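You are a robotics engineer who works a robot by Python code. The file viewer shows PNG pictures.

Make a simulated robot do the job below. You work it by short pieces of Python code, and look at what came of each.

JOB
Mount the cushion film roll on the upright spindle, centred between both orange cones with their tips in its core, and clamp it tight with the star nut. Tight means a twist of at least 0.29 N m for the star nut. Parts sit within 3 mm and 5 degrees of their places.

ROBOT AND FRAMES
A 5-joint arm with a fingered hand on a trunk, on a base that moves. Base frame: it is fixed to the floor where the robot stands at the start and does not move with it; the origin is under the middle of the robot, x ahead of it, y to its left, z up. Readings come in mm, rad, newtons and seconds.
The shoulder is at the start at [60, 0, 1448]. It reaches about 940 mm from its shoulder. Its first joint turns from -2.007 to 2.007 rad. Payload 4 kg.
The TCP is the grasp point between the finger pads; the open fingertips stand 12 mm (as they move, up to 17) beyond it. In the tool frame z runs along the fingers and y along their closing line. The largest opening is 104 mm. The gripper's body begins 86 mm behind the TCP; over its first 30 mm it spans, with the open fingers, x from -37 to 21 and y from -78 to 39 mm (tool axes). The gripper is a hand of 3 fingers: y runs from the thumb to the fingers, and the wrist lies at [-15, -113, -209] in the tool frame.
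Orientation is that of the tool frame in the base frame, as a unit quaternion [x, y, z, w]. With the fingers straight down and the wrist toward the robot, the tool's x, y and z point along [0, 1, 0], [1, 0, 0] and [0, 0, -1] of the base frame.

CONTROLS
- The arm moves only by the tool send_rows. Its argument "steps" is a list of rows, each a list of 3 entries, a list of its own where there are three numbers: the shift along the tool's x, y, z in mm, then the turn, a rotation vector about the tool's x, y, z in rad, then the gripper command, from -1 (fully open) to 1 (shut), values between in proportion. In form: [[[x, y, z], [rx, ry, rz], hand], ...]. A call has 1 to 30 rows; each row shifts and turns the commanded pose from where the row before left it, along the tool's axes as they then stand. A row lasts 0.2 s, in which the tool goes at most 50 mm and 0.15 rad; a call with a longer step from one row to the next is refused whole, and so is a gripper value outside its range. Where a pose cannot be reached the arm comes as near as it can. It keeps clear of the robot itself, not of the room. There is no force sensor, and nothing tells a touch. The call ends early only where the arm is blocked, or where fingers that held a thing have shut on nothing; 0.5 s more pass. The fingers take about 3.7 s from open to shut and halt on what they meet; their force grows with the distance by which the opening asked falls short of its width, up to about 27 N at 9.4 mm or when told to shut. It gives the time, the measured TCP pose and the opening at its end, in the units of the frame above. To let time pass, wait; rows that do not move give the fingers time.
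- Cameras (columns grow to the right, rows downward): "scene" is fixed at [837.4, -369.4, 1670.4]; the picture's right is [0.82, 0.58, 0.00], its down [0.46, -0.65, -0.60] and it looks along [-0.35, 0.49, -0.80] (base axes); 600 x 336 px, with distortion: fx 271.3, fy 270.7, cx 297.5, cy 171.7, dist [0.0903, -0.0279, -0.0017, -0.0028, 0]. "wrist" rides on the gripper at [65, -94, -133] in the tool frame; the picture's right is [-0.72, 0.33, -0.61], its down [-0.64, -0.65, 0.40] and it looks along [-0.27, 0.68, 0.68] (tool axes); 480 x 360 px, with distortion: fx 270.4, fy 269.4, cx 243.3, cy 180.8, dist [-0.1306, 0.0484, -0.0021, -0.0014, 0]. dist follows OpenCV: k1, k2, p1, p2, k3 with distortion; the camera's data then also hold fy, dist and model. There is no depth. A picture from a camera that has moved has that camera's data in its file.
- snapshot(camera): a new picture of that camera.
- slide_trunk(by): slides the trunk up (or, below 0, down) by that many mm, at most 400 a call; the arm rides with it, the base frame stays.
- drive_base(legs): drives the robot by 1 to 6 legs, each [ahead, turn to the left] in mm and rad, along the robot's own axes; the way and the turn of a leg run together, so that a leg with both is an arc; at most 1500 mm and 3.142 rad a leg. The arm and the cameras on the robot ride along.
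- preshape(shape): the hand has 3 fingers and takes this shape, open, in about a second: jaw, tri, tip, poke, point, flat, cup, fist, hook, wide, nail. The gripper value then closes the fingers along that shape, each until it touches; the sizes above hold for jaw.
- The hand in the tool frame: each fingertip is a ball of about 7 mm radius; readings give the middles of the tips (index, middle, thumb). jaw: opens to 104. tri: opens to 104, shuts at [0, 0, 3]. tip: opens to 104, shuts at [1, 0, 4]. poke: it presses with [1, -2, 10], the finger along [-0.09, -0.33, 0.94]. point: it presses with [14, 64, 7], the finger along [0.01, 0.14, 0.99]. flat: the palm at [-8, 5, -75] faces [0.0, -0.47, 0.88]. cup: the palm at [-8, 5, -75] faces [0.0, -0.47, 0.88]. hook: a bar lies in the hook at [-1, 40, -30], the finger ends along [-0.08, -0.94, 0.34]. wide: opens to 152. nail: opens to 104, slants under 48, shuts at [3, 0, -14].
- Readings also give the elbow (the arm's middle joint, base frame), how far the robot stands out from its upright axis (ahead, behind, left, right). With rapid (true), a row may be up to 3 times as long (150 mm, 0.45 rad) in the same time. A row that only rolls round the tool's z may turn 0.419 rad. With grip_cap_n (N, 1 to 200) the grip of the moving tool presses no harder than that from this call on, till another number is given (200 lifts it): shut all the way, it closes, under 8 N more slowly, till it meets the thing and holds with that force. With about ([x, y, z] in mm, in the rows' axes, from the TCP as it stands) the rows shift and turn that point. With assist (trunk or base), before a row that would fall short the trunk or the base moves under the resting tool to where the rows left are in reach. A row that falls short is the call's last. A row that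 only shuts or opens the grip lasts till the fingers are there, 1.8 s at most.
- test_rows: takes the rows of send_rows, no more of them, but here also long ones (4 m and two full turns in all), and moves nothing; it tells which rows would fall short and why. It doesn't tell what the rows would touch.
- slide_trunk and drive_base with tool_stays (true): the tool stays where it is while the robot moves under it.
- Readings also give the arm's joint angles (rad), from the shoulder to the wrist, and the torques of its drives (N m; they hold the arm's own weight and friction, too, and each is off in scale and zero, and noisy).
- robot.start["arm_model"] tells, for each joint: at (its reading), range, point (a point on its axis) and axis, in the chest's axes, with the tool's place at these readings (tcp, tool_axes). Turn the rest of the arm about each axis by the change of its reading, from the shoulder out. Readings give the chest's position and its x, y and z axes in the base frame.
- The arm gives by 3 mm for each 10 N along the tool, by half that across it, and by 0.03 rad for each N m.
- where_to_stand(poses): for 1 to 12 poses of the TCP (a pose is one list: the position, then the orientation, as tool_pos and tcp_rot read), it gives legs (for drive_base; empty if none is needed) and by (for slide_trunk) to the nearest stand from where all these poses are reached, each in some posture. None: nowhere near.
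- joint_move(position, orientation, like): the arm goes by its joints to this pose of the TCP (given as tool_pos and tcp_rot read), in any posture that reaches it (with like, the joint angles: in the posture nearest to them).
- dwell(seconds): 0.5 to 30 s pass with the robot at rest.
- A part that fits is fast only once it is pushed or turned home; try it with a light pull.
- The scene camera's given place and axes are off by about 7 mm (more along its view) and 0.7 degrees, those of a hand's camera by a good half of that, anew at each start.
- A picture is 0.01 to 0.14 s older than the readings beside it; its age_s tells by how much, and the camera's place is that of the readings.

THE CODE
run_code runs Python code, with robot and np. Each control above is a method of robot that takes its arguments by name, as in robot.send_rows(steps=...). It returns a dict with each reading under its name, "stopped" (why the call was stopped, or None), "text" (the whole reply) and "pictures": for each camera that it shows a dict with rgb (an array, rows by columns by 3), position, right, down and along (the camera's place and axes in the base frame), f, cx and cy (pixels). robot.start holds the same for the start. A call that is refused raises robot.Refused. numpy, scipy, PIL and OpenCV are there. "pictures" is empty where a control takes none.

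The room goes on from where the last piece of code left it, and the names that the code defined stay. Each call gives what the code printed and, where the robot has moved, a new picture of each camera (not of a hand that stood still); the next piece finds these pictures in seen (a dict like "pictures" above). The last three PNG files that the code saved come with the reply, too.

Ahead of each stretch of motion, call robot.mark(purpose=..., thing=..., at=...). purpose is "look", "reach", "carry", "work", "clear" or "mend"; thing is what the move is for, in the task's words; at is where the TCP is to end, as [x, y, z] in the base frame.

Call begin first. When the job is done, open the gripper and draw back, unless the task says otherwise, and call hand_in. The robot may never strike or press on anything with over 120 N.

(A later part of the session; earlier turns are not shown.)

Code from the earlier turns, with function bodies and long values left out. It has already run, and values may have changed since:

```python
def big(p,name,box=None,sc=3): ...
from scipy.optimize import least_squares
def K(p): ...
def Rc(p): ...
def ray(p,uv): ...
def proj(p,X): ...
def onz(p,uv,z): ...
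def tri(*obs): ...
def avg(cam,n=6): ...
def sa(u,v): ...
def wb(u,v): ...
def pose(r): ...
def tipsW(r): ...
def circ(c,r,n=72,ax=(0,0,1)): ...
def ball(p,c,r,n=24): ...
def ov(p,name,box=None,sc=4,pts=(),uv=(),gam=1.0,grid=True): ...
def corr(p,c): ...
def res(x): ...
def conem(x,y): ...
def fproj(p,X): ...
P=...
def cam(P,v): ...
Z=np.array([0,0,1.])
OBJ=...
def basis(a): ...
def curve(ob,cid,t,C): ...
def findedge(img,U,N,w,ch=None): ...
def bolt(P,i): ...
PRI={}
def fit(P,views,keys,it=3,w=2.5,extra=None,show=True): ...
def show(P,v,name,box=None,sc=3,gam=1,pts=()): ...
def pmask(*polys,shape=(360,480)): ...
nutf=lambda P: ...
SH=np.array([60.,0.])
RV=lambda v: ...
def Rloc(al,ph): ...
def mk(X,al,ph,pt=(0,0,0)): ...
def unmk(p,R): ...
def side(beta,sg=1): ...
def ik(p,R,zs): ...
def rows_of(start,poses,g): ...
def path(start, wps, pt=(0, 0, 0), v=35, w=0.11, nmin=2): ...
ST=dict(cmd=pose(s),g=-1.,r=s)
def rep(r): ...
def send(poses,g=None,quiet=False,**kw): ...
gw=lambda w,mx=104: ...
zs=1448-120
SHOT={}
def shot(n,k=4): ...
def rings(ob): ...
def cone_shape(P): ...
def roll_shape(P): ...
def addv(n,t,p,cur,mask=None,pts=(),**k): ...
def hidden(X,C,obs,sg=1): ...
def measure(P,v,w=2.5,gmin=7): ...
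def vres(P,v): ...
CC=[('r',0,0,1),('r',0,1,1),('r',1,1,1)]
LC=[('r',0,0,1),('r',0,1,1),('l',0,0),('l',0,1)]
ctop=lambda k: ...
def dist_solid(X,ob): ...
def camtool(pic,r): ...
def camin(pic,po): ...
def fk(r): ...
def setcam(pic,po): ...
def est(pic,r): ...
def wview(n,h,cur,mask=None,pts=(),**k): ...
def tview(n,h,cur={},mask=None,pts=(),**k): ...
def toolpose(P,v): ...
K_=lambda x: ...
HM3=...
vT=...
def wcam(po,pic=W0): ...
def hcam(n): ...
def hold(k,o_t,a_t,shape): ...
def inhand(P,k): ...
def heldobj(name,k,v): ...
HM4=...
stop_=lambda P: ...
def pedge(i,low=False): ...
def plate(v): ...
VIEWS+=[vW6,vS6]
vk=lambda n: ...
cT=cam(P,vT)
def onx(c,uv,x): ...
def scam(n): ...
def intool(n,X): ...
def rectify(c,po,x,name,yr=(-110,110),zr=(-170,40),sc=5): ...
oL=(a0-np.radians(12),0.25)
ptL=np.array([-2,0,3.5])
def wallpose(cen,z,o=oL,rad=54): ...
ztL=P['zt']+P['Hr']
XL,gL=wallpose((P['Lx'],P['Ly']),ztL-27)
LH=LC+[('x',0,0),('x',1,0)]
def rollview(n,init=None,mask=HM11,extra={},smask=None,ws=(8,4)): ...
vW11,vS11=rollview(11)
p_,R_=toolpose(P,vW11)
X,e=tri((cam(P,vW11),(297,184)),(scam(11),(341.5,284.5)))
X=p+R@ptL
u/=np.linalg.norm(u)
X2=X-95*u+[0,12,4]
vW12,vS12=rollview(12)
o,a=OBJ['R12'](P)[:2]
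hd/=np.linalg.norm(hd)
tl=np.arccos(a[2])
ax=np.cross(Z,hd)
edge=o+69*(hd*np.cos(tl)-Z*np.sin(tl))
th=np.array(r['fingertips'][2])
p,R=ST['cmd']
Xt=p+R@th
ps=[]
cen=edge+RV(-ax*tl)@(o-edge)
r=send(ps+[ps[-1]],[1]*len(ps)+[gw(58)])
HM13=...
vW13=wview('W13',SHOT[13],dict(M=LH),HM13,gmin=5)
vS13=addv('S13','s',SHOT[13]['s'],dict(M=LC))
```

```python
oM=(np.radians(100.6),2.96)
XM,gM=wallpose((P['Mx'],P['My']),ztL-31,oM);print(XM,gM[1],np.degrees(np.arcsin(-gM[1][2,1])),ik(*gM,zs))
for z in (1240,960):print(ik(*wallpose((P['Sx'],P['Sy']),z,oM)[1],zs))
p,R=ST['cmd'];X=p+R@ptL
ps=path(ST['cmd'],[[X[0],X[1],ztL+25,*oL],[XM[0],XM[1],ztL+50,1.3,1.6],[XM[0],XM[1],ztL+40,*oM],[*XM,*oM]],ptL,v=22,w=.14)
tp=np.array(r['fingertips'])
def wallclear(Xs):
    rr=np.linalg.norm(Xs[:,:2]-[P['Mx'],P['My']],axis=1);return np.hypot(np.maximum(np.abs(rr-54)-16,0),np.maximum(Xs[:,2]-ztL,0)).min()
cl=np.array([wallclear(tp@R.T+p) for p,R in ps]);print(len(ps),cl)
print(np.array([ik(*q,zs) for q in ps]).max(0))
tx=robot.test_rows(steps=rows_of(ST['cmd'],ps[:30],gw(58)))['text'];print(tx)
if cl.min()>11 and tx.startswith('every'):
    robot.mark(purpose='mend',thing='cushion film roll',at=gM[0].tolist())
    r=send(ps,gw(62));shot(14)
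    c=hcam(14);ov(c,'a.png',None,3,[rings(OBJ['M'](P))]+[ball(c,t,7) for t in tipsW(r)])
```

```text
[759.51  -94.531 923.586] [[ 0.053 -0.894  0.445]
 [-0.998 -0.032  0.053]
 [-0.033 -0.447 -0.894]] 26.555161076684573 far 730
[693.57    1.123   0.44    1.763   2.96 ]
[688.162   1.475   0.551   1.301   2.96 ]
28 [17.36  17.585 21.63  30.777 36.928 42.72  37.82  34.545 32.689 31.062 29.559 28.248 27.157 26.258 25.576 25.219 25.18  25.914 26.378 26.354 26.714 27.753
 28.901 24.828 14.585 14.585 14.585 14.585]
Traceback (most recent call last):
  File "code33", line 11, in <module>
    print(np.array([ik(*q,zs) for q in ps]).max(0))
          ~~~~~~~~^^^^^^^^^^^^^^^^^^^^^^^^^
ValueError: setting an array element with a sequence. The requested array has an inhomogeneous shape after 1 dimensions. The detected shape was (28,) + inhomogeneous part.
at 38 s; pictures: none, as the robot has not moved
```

```python
XM,gM=wallpose((P['Mx'],P['My']),ztL-31,oM,-53);print(XM,ik(*gM,zs))
for z in (1240,960):print(ik(*wallpose((P['Sx'],P['Sy']),z,oM,-53)[1],zs))
p,R=ST['cmd'];X=p+R@ptL
ps=path(ST['cmd'],[[X[0],X[1],ztL+25,*oL],[XM[0],XM[1],ztL+50,1.3,1.6],[XM[0],XM[1],ztL+40,*oM],[*XM,*oM]],ptL,v=22,w=.14)
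cl=np.array([wallclear(tp@R.T+p) for p,R in ps]);print(len(ps),cl)
print(np.array([ik(*q,zs) for q in ps]).max(0))
tx=robot.test_rows(steps=rows_of(ST['cmd'],ps[:30],gw(58)))['text'];print(tx)
if cl.min()>11 and tx.startswith('every'):
    robot.mark(purpose='mend',thing='cushion film roll',at=gM[0].tolist())
    r=send(ps,gw(58));shot(14)
    c=hcam(14);ov(c,'a.png',None,3,[rings(OBJ['M'](P))]+[ball(c,t,7) for t in tipsW(r)])
```

```text
[652.548 -97.017 923.586] [627.393   1.26    1.122   0.945   2.96 ]
[591.213   0.625   1.336   1.366   2.96 ]
[584.859   1.088   1.37    0.869   2.96 ]
29 [17.36  17.585 20.8   33.339 39.763 39.007 36.73  34.847 33.303 31.741 30.254 28.911 27.755 26.791 25.979 25.527 25.653 26.262 26.614 26.789 27.449 28.389
 29.345 29.875 23.56  15.347 15.347 15.347 15.347]
[627.393   1.26    1.857   1.006   2.96 ]
every row is in reach
fingertips at the last pose, as now bent (base frame): [[620.0, -104.0, 907.0], [620.0, -87.0, 907.0], [685.0, -98.0, 941.0]]
stop None t 44.6 pos [650.6 -98.9 925.6] err [-0.439  0.26  -1.048] rot err [0.    0.001 0.005] w 58.0 
 tips [[5.9, 36.0, 3.7], [-10.8, 36.1, 3.8], [-0.1, -36.6, 3.2]] 
 q [0.152, 1.258, 0.0, 1.126, 0.0, 0.944, 2.957] tq [0.32, -29.22, -0.64, -5.73, 0.06, 0.1, -0.05] chest [0.7, -0.2, 1326.8]
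at 45 s; pictures: scene, wrist, a.png
```

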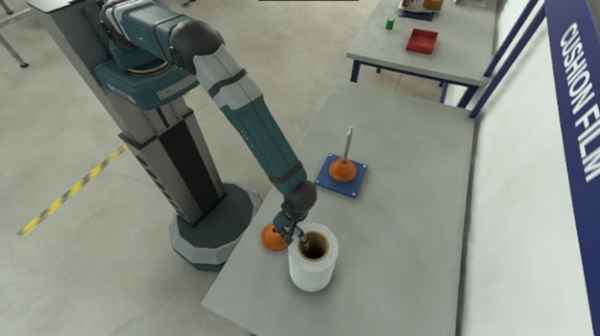

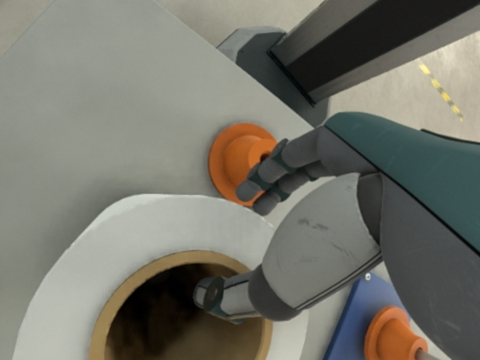

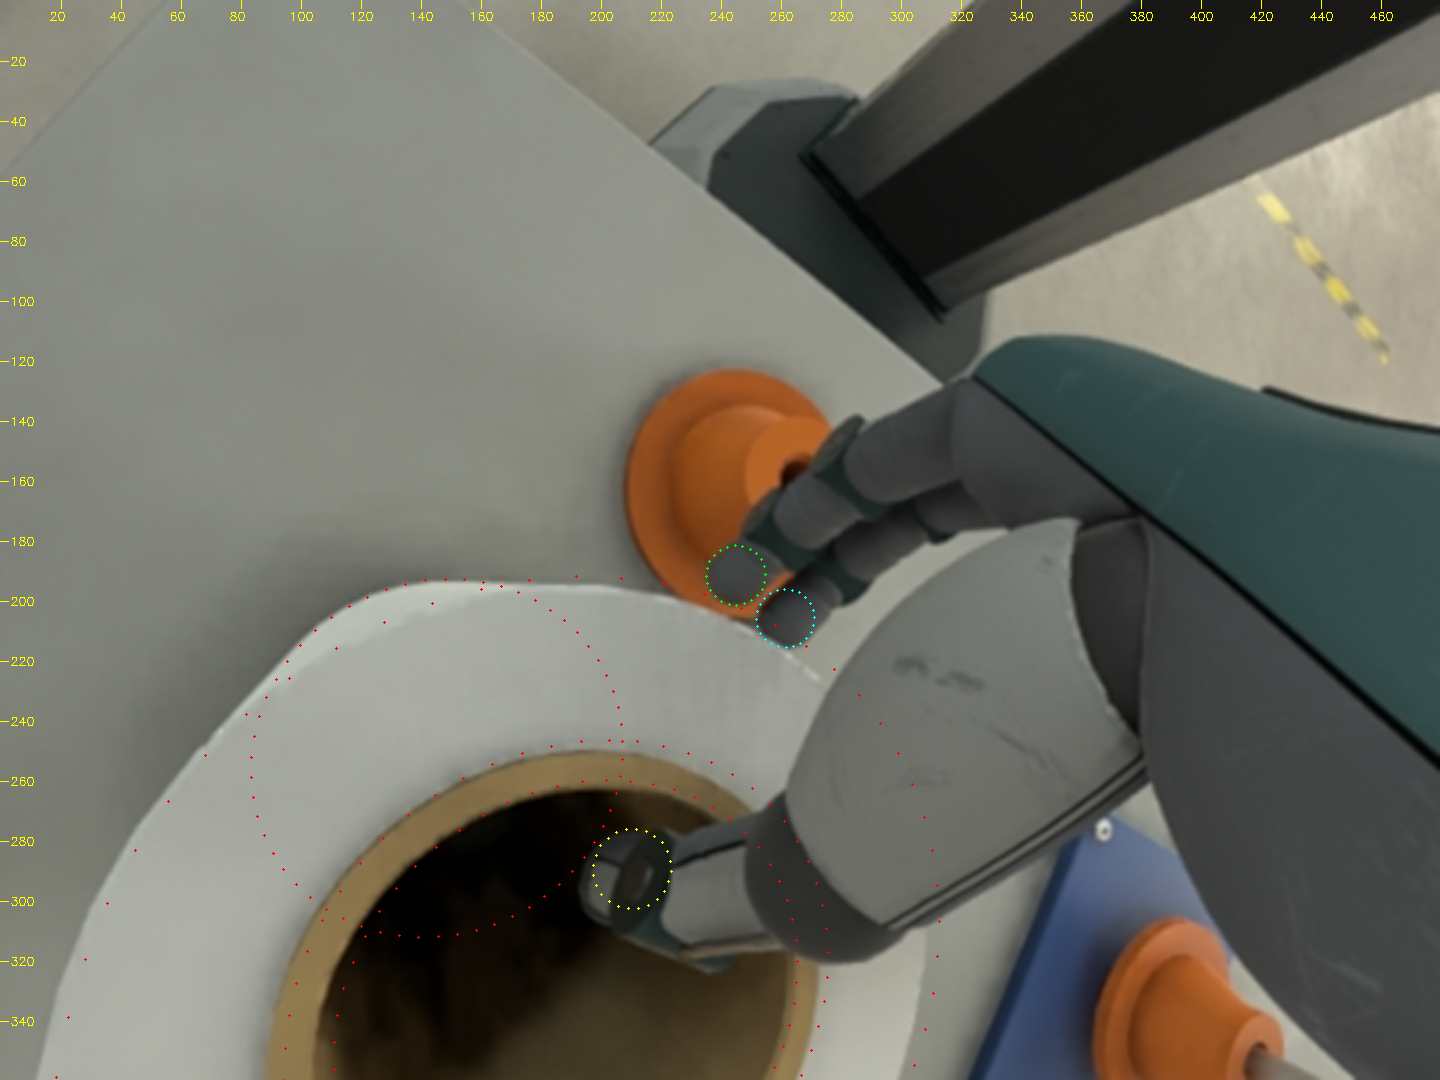

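```python
import time;t0=time.time()
P['ce0']=.5;PRI['ce0']=(1,1.5)
def roll_shape(P): return [(P['ce0'],P['Ro'],P['Hr']-P['ce'],P['Ro'])],[(P['Hr'],P['Rk']),(P['Hr'],P['Ri'])]
vW14=wview('W14',SHOT[14],dict(M=LH,A=CC,D=CC,S=[('l',1,0),('l',1,1)]),HM13,[(lambda P:bolt(P,0),(367.6,276.3),.5)],gmin=5);plate(vW14)
vW9=wview('W9',SHOT[9],dict(L=LH),HM3,gmin=5)
vW8=wview('W8',SHOT[8],dict(D=CC[:2],S=[('l',1,0),('l',1,1)]),HM4,[(lambda P:bolt(P,2),(152.6,216.5),.5)],gmin=5);plate(vW8)
vS9=addv('S9','s',SHOT[9]['s'],dict(D=CC[:2]))
for v in (vW14,vW9,vW8): fit(P,[v],vk(v['n']),it=2,w=4,show=False)
VIEWS+=[vW13,vS13,vW14,vW9,vW8,vS9]
def allkeys(views,skip=()):
    ns={v['n'] for v in views};return [k for k in P if (k.split('_')[0] in ns if '_' in k else k[0] not in skip)]
fit(P,VIEWS,allkeys(VIEWS,'k'),it=2,w=2);print(time.time()-t0)
po=toolpose(P,vW14);tt=np.array(r['fingertips'])@po[1].T+po[0]-[P['Mx'],P['My'],P['zt']+P['Hr']];print(tt,vres(P,vT))
show(P,vW14,'a.png',None,3)
```

```text
zt=750.0(0.7) Rf=54.9(0.1) tf=8.7(0.3) Rb=40.2(0.8) Rt=24.8(0.1) H=56.5(0.2) Rh=10.7(0.0) Ax=541.5(0.4) Ay=-71.9(0.3) Bx=700.4(0.5) By=-0.5(0.4) Lx=839.7(0.6) Ly=-143.4(0.5) Ro=70.0(0.1) Ri=38.1(0.1) Rk=44.4(0.1) Hr=203.1(0.3) Sx=598.2(0.6) Sy=306.2(0.5) Rcol=30.0(0.1) zcol=782.3(0.7) Rs=8.0(0.0) zs=997.0(1.0) Rth=6.0(1.0) ztop=1031.1(0.8) zpl=762.9(0.7) pa=0.1873(0.0015) pb=78.1(0.2) zb=764.6(0.8) Nx=452.1(1.2) Ny=138.0(0.7) Nz=774.0(1.7) s0=9.1(1.1) w0=-0.2(0.3) s1=-7.8(1.2) w1=-0.5(0.3) s2=-6.9(1.2) w2=8.5(0.6) s3=0.0012(0.0011) w3=-0.0082(0.0007) s4=0.0002(0.0012) w4=-0.0003(0.0008) s5=0.0044(0.0011) w5=0.0010(0.0009) h1=8.5(1.8) h2=44.3(0.8) Cx=730.3(0.5) Cy=-42.5(0.4) ce=1.2(0.1) obs=-0.1(0.1) obw=-0.2(0.1) hx=-34.1(0.3) hy=0.5(0.4) hz=43.1(0.7) ha=0.0026(0.0015) hb=0.0064(0.0027) pw=88.2(0.2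) Mx=707.3(0.5) My=-97.4(0.4) ce0=3.6(0.4)
{'S0': 0.37, 'W0': 0.21, 'W1': 0.22, 'W2': 0.58, 'S2': 0.2, 'W3': 0.48, 'T': 0.44, 'W4': 0.38, 'W5': 0.42, 'S5': 0.28, 'W6': 0.59, 'S6': 0.41, 'W13': 0.21, 'S13': 0.18, 'W14': 0.28, 'W9': 0.22, 'W8': 0.24, 'S9': 0.28}
58.053881883621216
[[-87.811  -8.19  -46.827]
 [-88.36    8.495 -46.373]
 [-23.298  -1.401 -13.675]] [ 0.35   0.278 -0.523 -0.646 -0.062  1.552 -0.943 -0.016]
at 45 s; pictures: a.png
```

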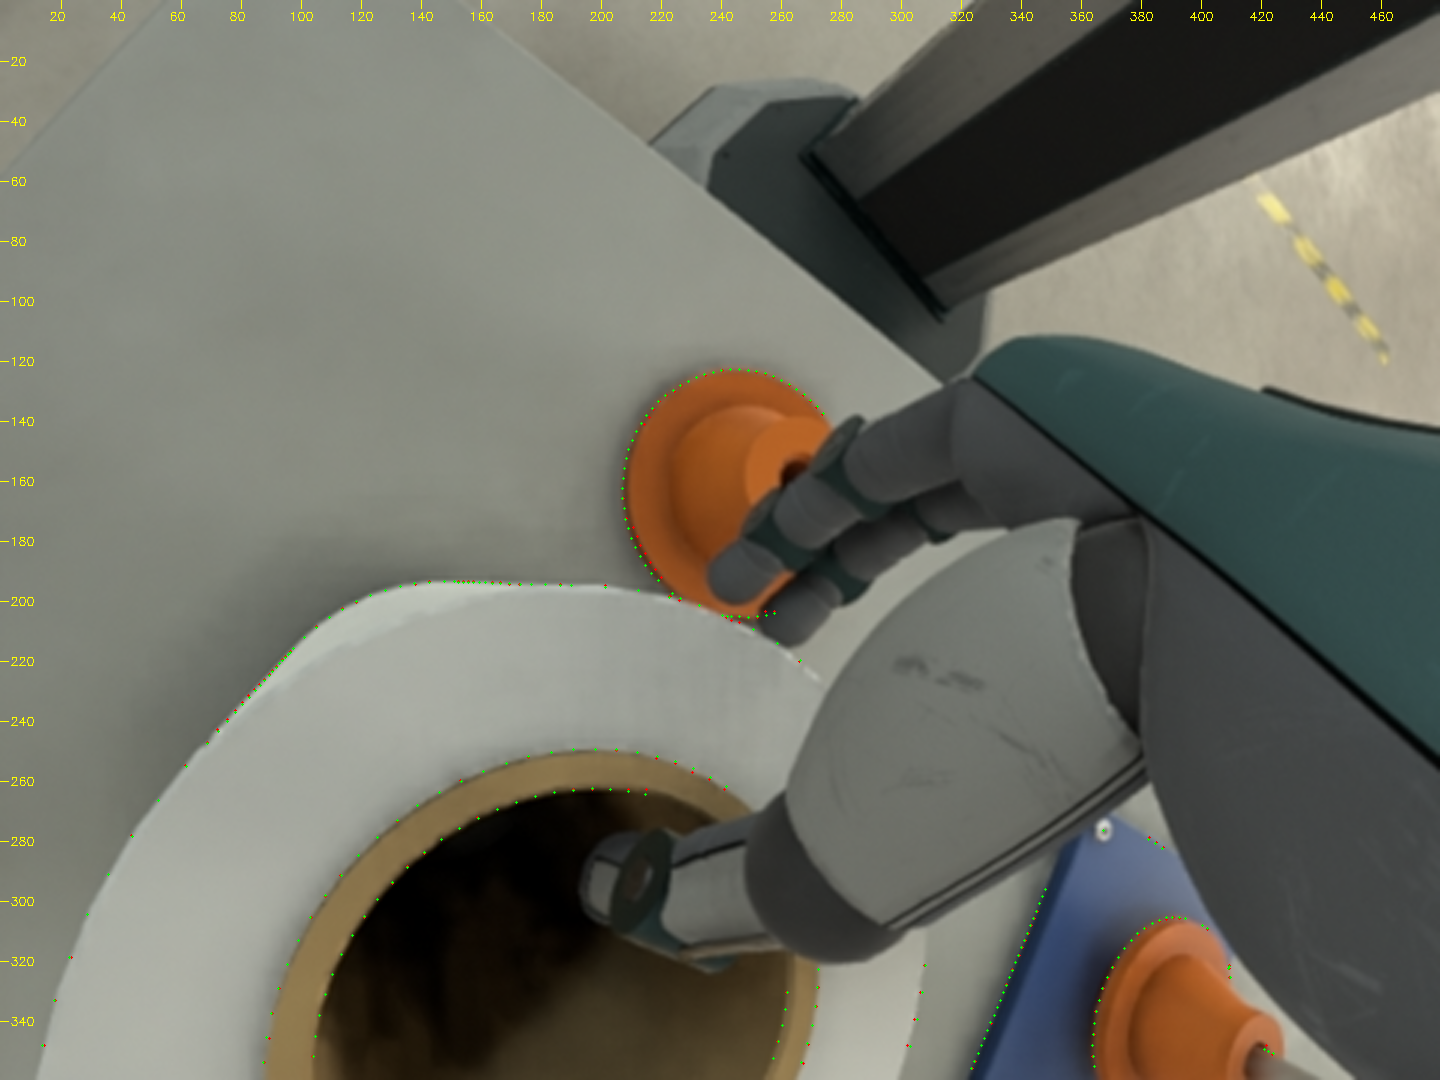

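```python
r=send([ST['cmd']]*2,[1,1],grip_cap_n=200);shot(15)
if 22<r['grip_width']<46:
    robot.mark(purpose='carry',thing='cushion film roll',at=wallpose((P['Sx'],P['Sy']),P['zcol']+8+P['Hr']-30,oM,-53)[1][0].tolist())
    r=send([mk(XM+[0,0,d],*oM,ptL) for d in (3,8,15,21,24)]);shot(16)
    po=est(SHOT[15]['w'],SHOT[15]['r']);hold('k',po[1].T@(OBJ['M'](P)[0]-po[0]),po[1].T@Z,roll_shape)
    rollview(15);vW16,vS16=rollview(16,ws=(10,8,4))
    show(P,vW16,'a.png',(0,100,380,360),4);show(P,vS16,'b.png',(270,200,360,310),8)
```

```text
stop None t 46.6 pos [648.9 -98.  927. ] err [-2.139  1.16   0.352] rot err [0.002 0.02  0.004] w 30.0 
 tips [[7.6, 20.5, 3.8], [-10.4, 20.0, 4.0], [0.8, -25.5, 2.0]] 
 q [0.152, 1.267, 0.0, 1.103, 0.0, 0.974, 2.96] tq [1.01, -28.55, -0.66, -5.93, 0.03, -0.34, -0.06] chest [0.8, -0.1, 1326.8]
stop None t 48.9 pos [649.4 -99.1 949.7] err [-1.639  0.06  -0.948] rot err [-0.001 -0.001  0.002] w 29.0 
 tips [[8.6, 21.2, 4.5], [-9.9, 22.2, 3.5], [1.0, -24.7, 2.2]] 
 q [0.152, 1.194, 0.0, 1.18, 0.0, 0.951, 2.957] tq [0.48, -44.7, -0.56, -10.21, 0.04, -0.9, -0.06] chest [1.0, 0.2, 1328.9]
kx=7.3(0.1) ky=23.8(0.3) kz=184.1(0.1) ka=0.0032(0.0008) kb=0.0040(0.0015)
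{'W15': 0.3, 'S15': 0.21}
bottom [707.361 -97.504 750.232] axis [-0.004  0.003  1.   ] tilt 0.28141433401913435 lowest -0.06416306985045139 tips depth [38.838 38.089 17.311] rad [74.318 74.295 33.187]
kx=8.8(0.1) ky=25.6(0.2) kz=185.1(0.1) ka=0.0178(0.0006) kb=0.0021(0.0012)
{'W16': 0.21, 'S16': 0.2}
bottom [ 709.642 -100.159  771.893] axis [-0.021  0.019  1.   ] tilt 1.6490658598453887 lowest 19.926147284055332 tips depth [38.313 36.834 16.166] rad [74.004 75.441 33.091]
at 49 s; pictures: scene, wrist, a.png, b.png
```

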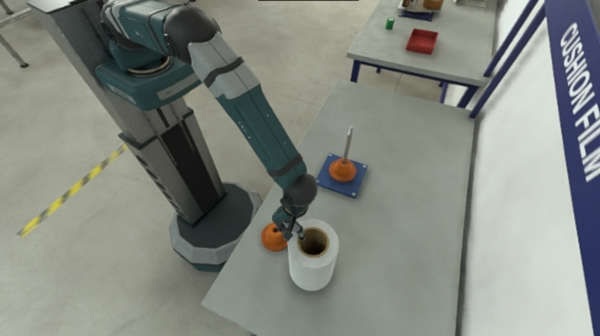

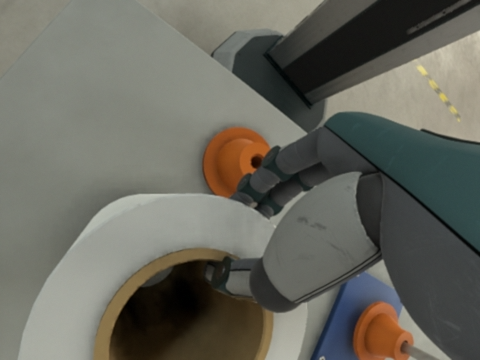

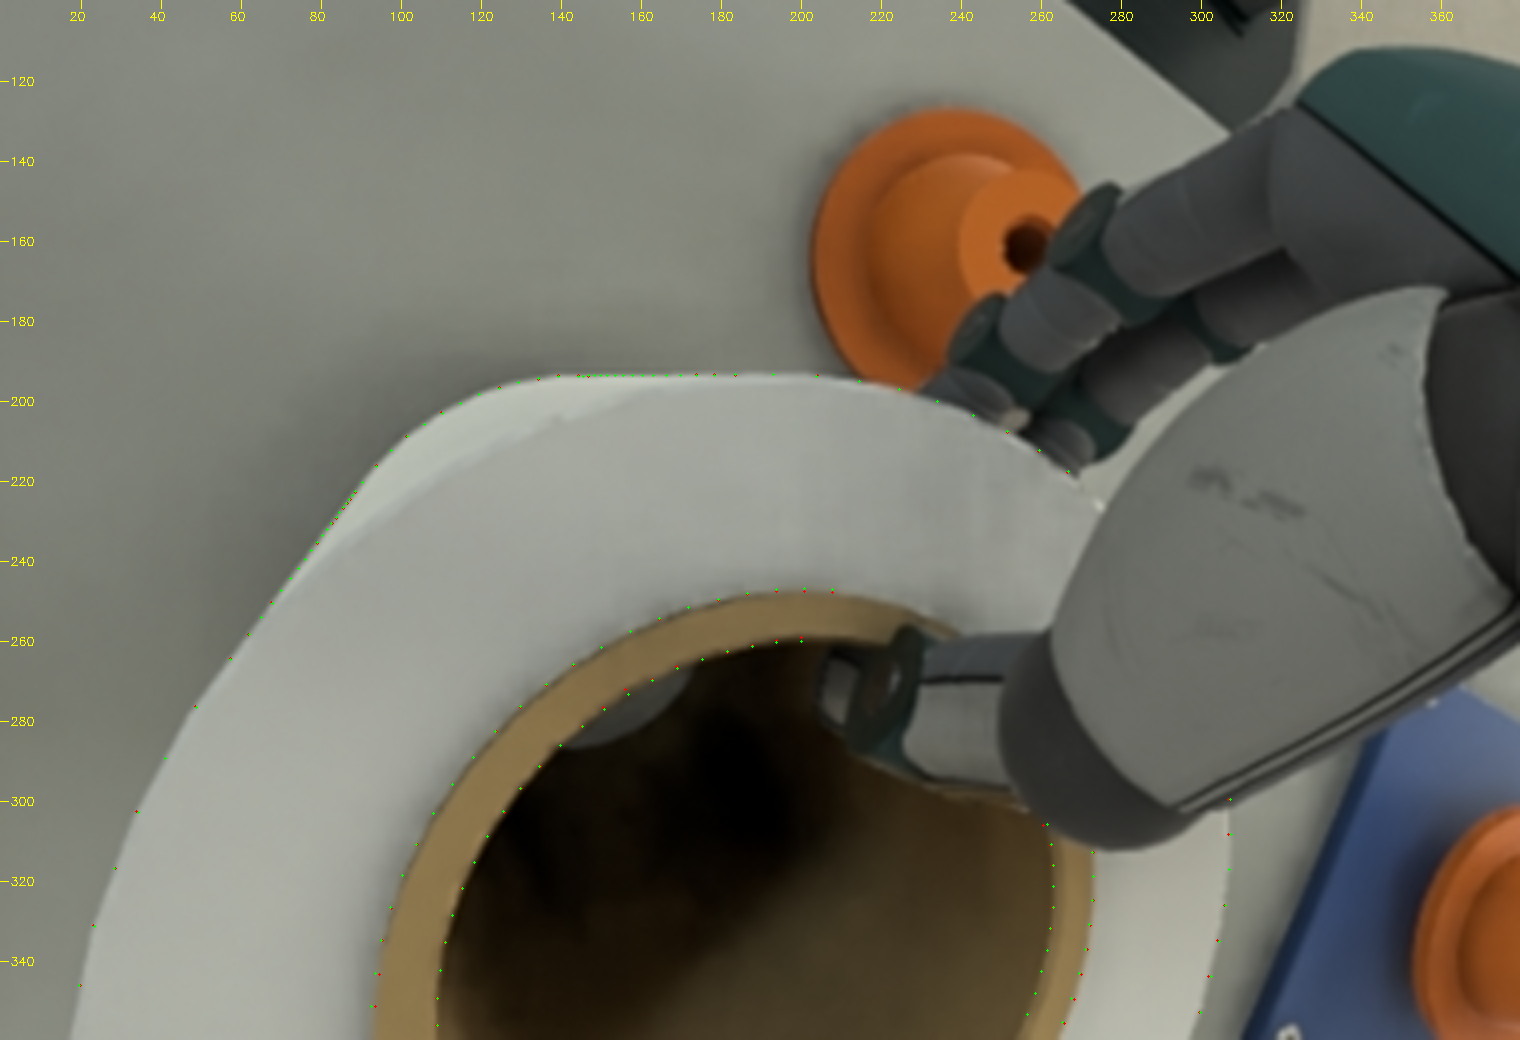

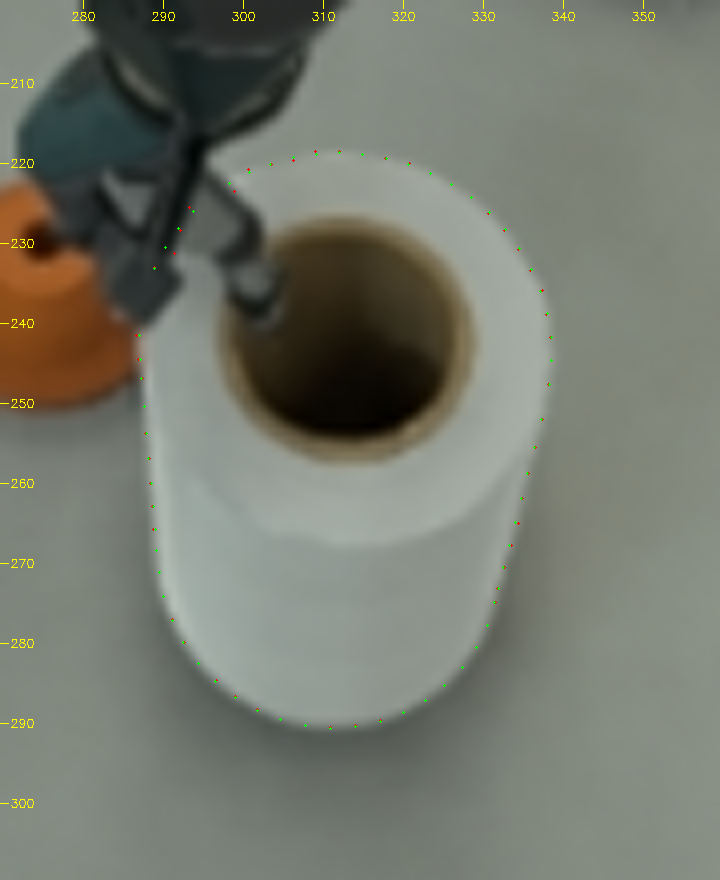

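```python
ok_,ak=inhand(P,'k')
def level(a_t,o0,up=Z,bounds=([-3,-2.99],[3,2.99])):
    return tuple(least_squares(lambda x:Rloc(*x)@a_t-up,o0,bounds=bounds).x)
oM2=level(ak,oM);print(oM2,Rloc(*oM2)@ak)
ps=path(ST['cmd'],[[695,-40,900,*oM2],[635,170,1052,*oM2],[P['Sx'],P['Sy'],1050,*oM2]],ok_,v=26)
print(len(ps),np.array([ik(*q,zs) for q in ps]).max(0))
r=send(ps);shot(17)
vW17,vS17=rollview(17,ws=(4,))
show(P,vW17,'a.png',(0,100,380,360),4);show(P,vS17,'b.png',(300,30,420,200),6,pts=[rings(OBJ['S'](P))])
```

```text
(np.float64(1.7803061886656466), np.float64(2.8776669571946294)) [0. 0. 1.]
23 [619.495   1.183   1.428   1.369   2.953]
stop None t 54.5 pos [ 556.7  268.9 1229.6] err [-1.354  2.099  1.159] rot err [-0.003  0.001  0.003] w 28.9 
 tips [[8.6, 21.2, 4.5], [-9.9, 22.2, 3.5], [1.0, -24.7, 2.2]] 
 q [-0.506, 0.646, 0.0, 1.337, 0.0, 1.368, 2.882] tq [-0.8, -39.25, -0.3, -13.02, 0.06, -0.73, -0.07] chest [2.0, 0.7, 1327.7]
kx=12.5(0.1) ky=26.2(0.2) kz=185.0(0.1) ka=0.0336(0.0006) kb=0.0003(0.0012)
{'W17': 0.22, 'S17': 0.42}
bottom [ 597.735  303.867 1049.911] axis [-0.007  0.016  1.   ] tilt 0.9959432766916945 lowest 298.74168680462924 tips depth [38.268 36.503 15.939] rad [73.65  75.359 32.86 ]
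at 54 s; pictures: scene, wrist, a.png, b.png
```

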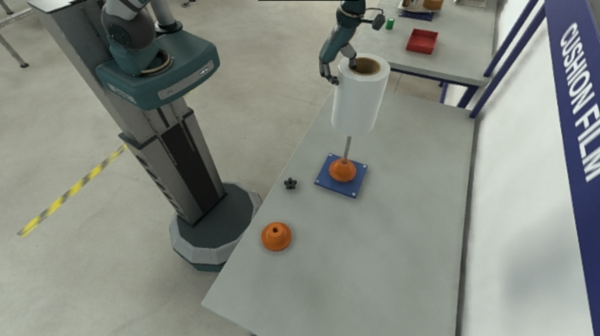

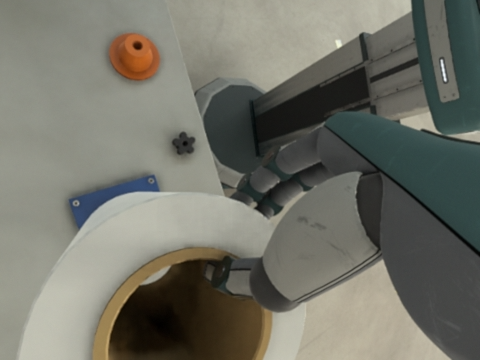

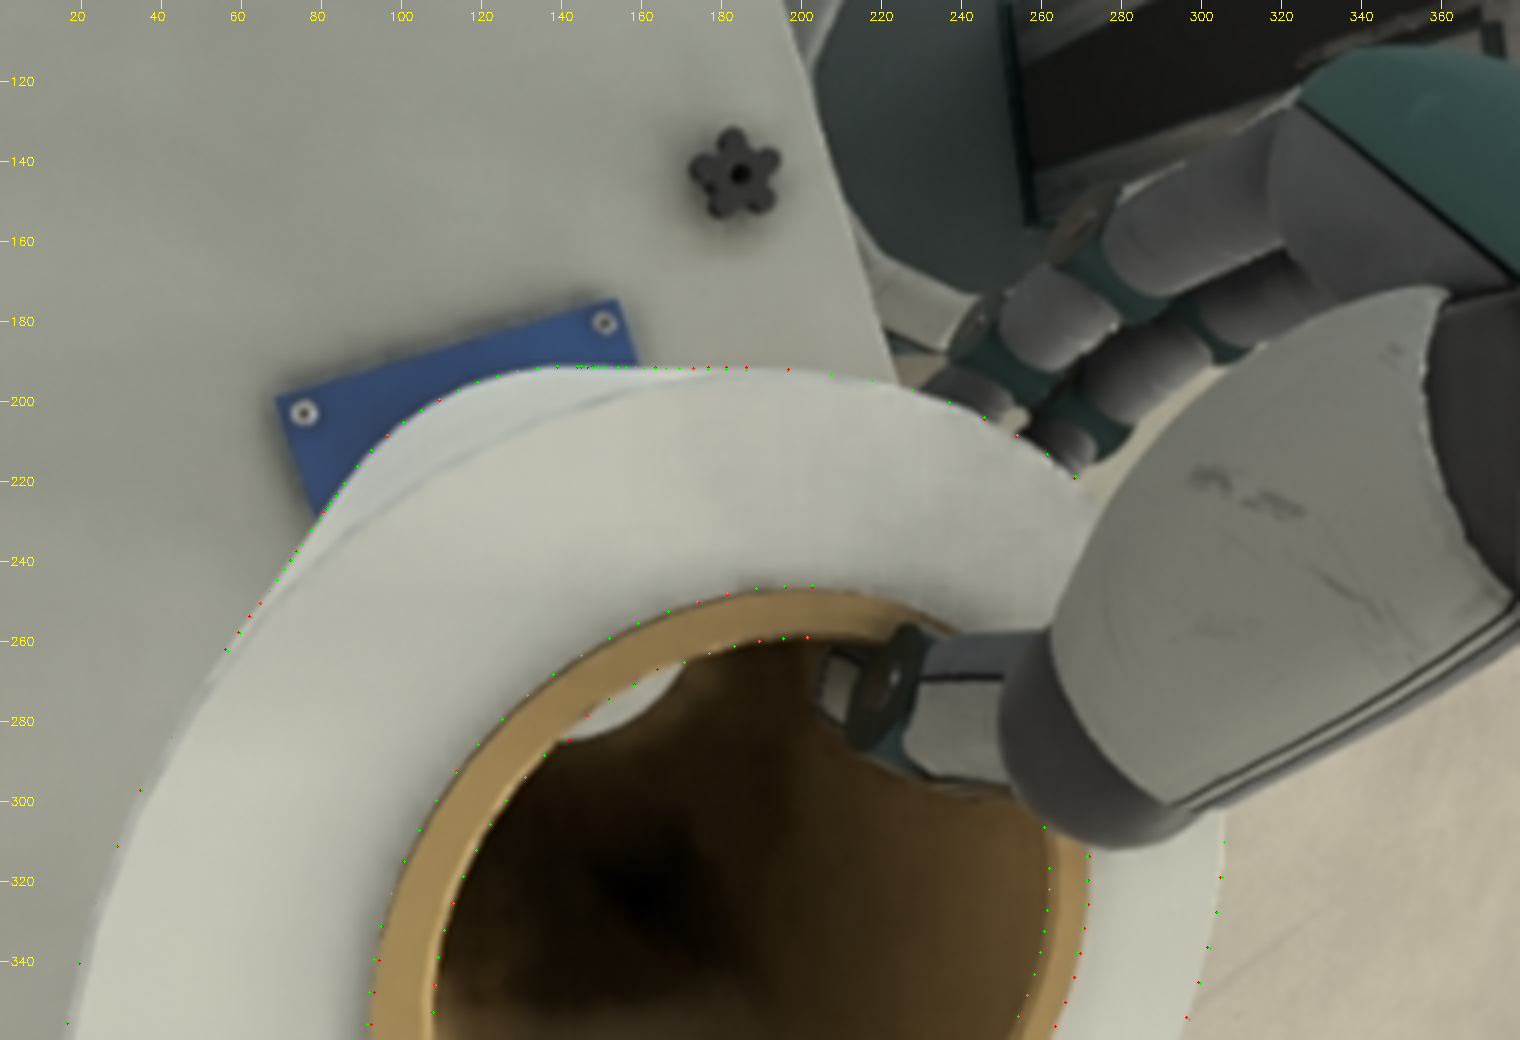

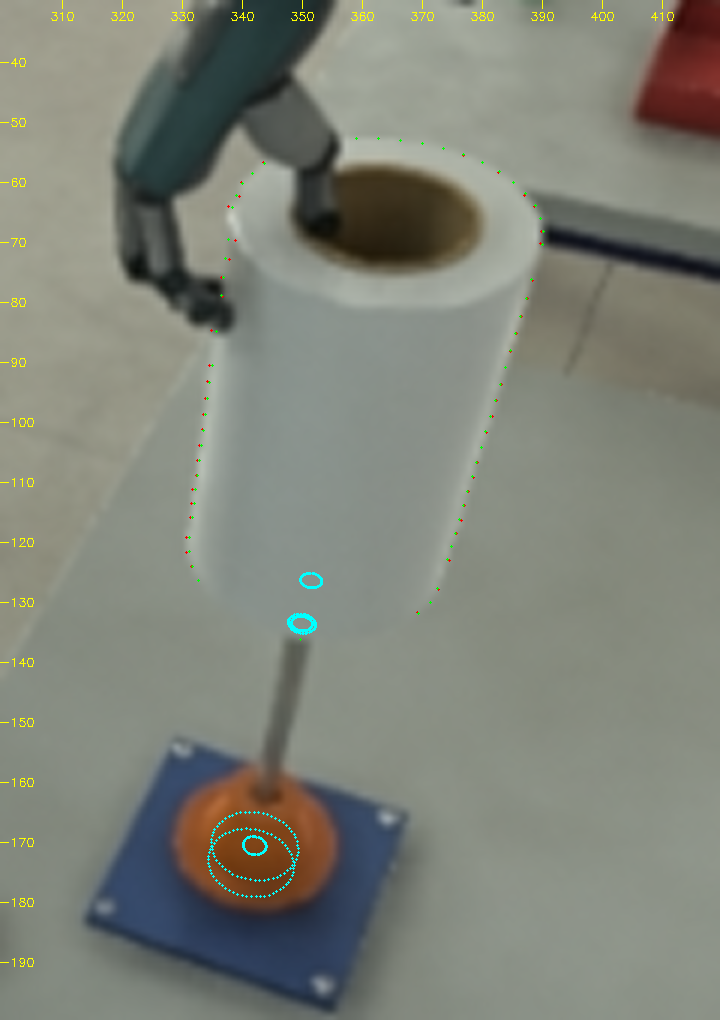

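```python
ok_,ak=inhand(P,'k');oM3=level(ak,oM2);print(oM3)
Sxy=[P['Sx'],P['Sy']]
ps=path(ST['cmd'],[[*Sxy,990,*oM3],[*Sxy,812,*oM3]],ok_,v=22)+[mk([*Sxy,z],*oM3,ok_) for z in (805,799,795,793)]
r=send(ps);shot(18)
vW18,vS18=rollview(18,ws=(4,))
show(P,vW18,'a.png',(0,100,380,360),4,pts=[rings(OBJ['S'](P))[-240:]]);show(P,vS18,'b.png',(300,90,400,205),9,pts=[rings(OBJ['D'](P))])
```

```text
(np.float64(1.782877001274016), np.float64(2.802905233304163))
stop None t 59.0 pos [557.9 266.2 971.3] err [-2.23   1.122 -0.343] rot err [-0.    -0.001  0.002] w 28.5 
 tips [[7.1, 22.0, 4.1], [-9.9, 22.2, 3.5], [1.0, -24.7, 2.2]] 
 q [-0.494, 1.075, 0.0, 1.361, 0.0, 0.916, 2.805] tq [0.19, -41.65, -0.57, -10.01, 0.09, -0.48, -0.06] chest [2.1, 0.8, 1327.7]
kx=14.4(0.1) ky=26.0(0.2) kz=184.9(0.1) ka=0.0397(0.0006) kb=0.0013(0.0012)
{'W18': 0.21, 'S18': 0.21}
bottom [597.655 305.399 792.482] axis [-0.005  0.003  1.   ] tilt 0.34227826508696285 lowest 42.11182621751095 tips depth [38.1   36.352 15.901] rad [74.365 75.514 32.844]
at 59 s; pictures: scene, wrist, a.png, b.png
```

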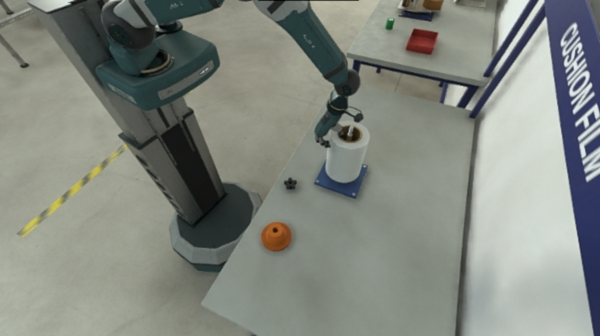

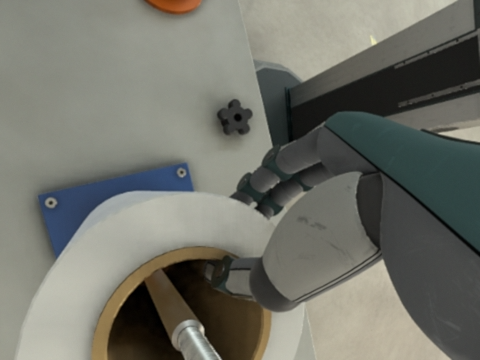

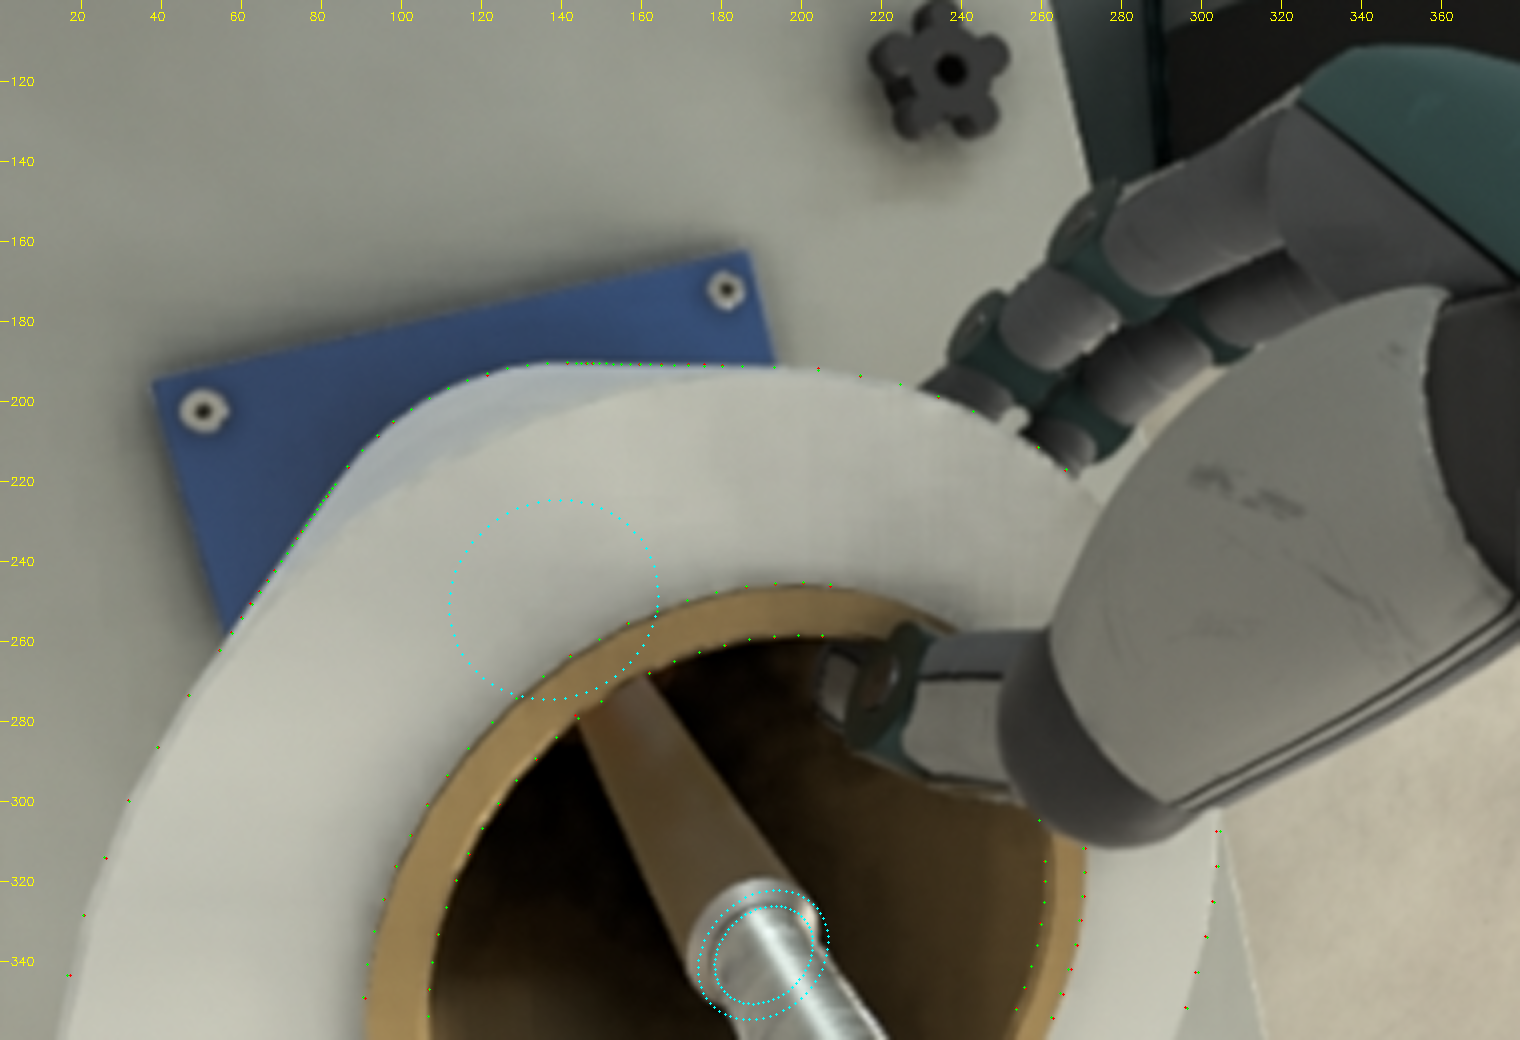

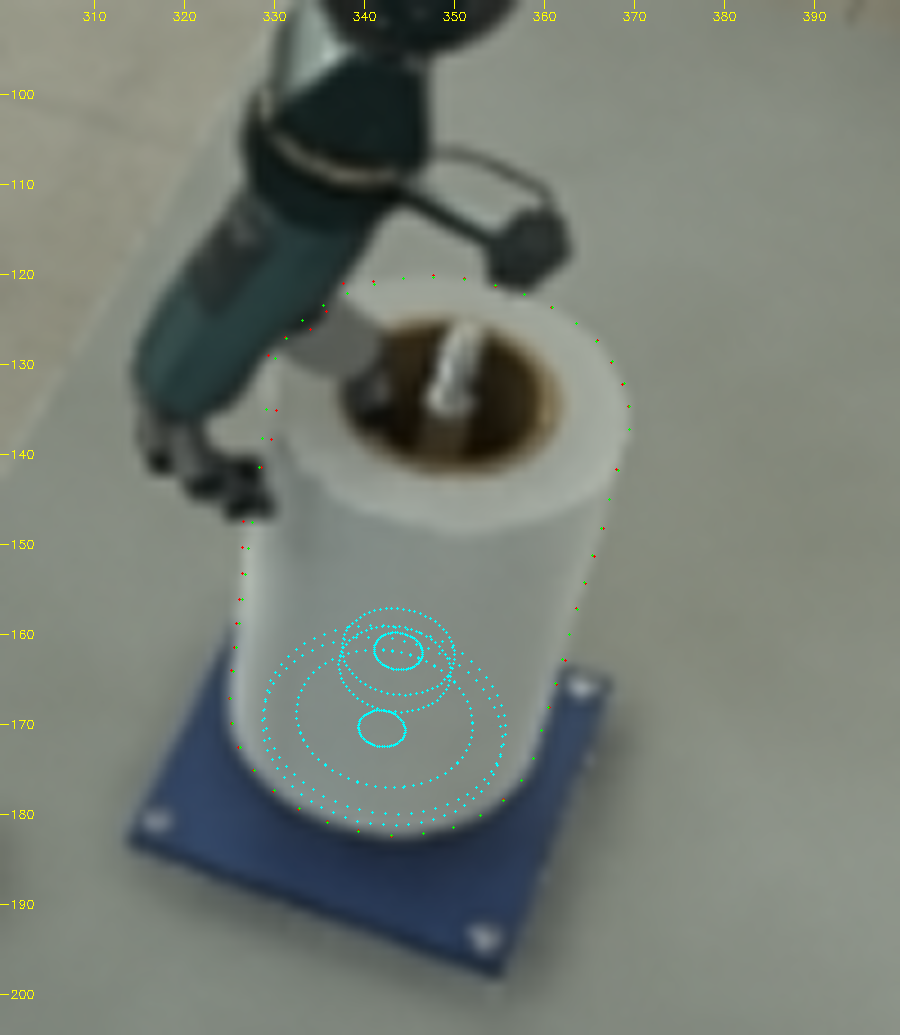

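```python
r=send([mk([Sxy[0]+.4,Sxy[1]+.4,z],*oM3,ok_) for z in (790.5,788.7)]);shot(19)
vW19,vS19=rollview(19,ws=(4,))
```

```text
stop None t 59.7 pos [558.7 265.  968.7] err [-1.841 -0.468  1.357] rot err [-0.    -0.001  0.002] w 28.7 
 tips [[7.1, 22.0, 4.1], [-9.9, 22.2, 3.5], [1.0, -24.7, 2.2]] 
 q [-0.494, 1.082, 0.0, 1.356, 0.0, 0.913, 2.805] tq [0.22, -39.51, -0.33, -9.68, 0.07, -0.7, -0.16] chest [1.8, 0.6, 1327.8]
kx=14.3(0.1) ky=25.8(0.2) kz=184.9(0.1) ka=0.0389(0.0006) kb=0.0017(0.0012)
{'W19': 0.23, 'S19': 0.23}
bottom [597.904 304.507 790.473] axis [-0.005  0.002  1.   ] tilt 0.3282174556236369 lowest 40.11945467093199 tips depth [38.145 36.411 15.968] rad [74.4   75.552 32.869]
at 60 s; pictures: scene, wrist
```

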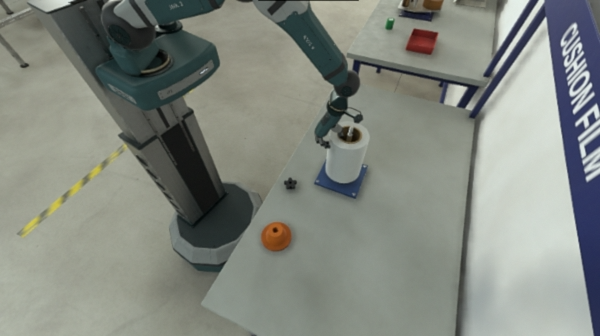

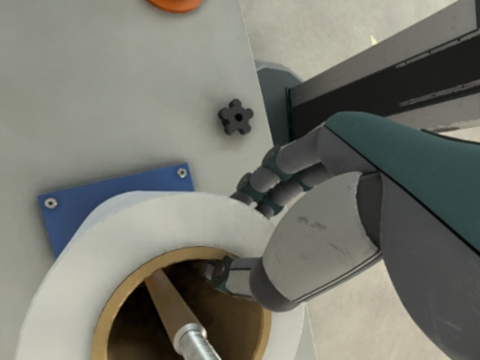

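```python
q=mk([Sxy[0]+.7,Sxy[1]+.9,786],*oM3,ok_)
r=send([q,q],[1,gw(46)]);shot(20)
P.update(Ex=P['Sx'],Ey=P['Sy'],Ez=790.3,Ea=0.,Eb=0.)
nz=lambda a,b:np.array([a,b,1])/np.linalg.norm([a,b,1])
OBJ['E']=lambda P:(np.array([P['Ex'],P['Ey'],P['Ez']]),nz(P['Ea'],P['Eb']))+roll_shape(P)
vW20=wview('W20',SHOT[20],dict(E=LH,S=[('l',1,0),('l',1,1)]),HM13,gmin=5);plate(vW20);vS20=addv('S20','s',SHOT[20]['s'],dict(E=LC))
Ek=['Ex','Ey','Ez','Ea','Eb'];fit(P,[vW20,vS20],Ek+vk('W20'),it=4,w=4)
show(P,vW20,'a.png',(0,80,380,360),4,pts=[rings(OBJ['S'](P))[-240:]]);print(toolpose(P,vW20)[0]+np.array(r['fingertips'])@toolpose(P,vW20)[1].T-[*Sxy,993])
```

```text
stop None t 61.7 pos [559.1 266.5 965.1] err [-1.761  0.55   0.457] rot err [-0.    -0.001  0.001] w 45.3 
 tips [[6.0, 29.7, 4.0], [-11.6, 31.1, 3.7], [0.4, -30.8, 3.2]] 
 q [-0.496, 1.098, 0.0, 1.339, 0.0, 0.916, 2.806] tq [-0.35, -27.39, -0.52, -5.58, 0.03, 0.35, 0.0] chest [-0.4, 0.4, 1327.4]
Ex=596.8(0.2) Ey=306.7(0.2) Ez=788.1(0.4) Ea=0.0024(0.0016) Eb=0.0019(0.0014)
{'W20': 0.22, 'S20': 0.4}
[[-53.798 -60.449 -46.454]
 [-67.655 -49.543 -45.529]
 [-19.693 -18.128 -19.287]]
at 62 s; pictures: scene, wrist, a.png
```

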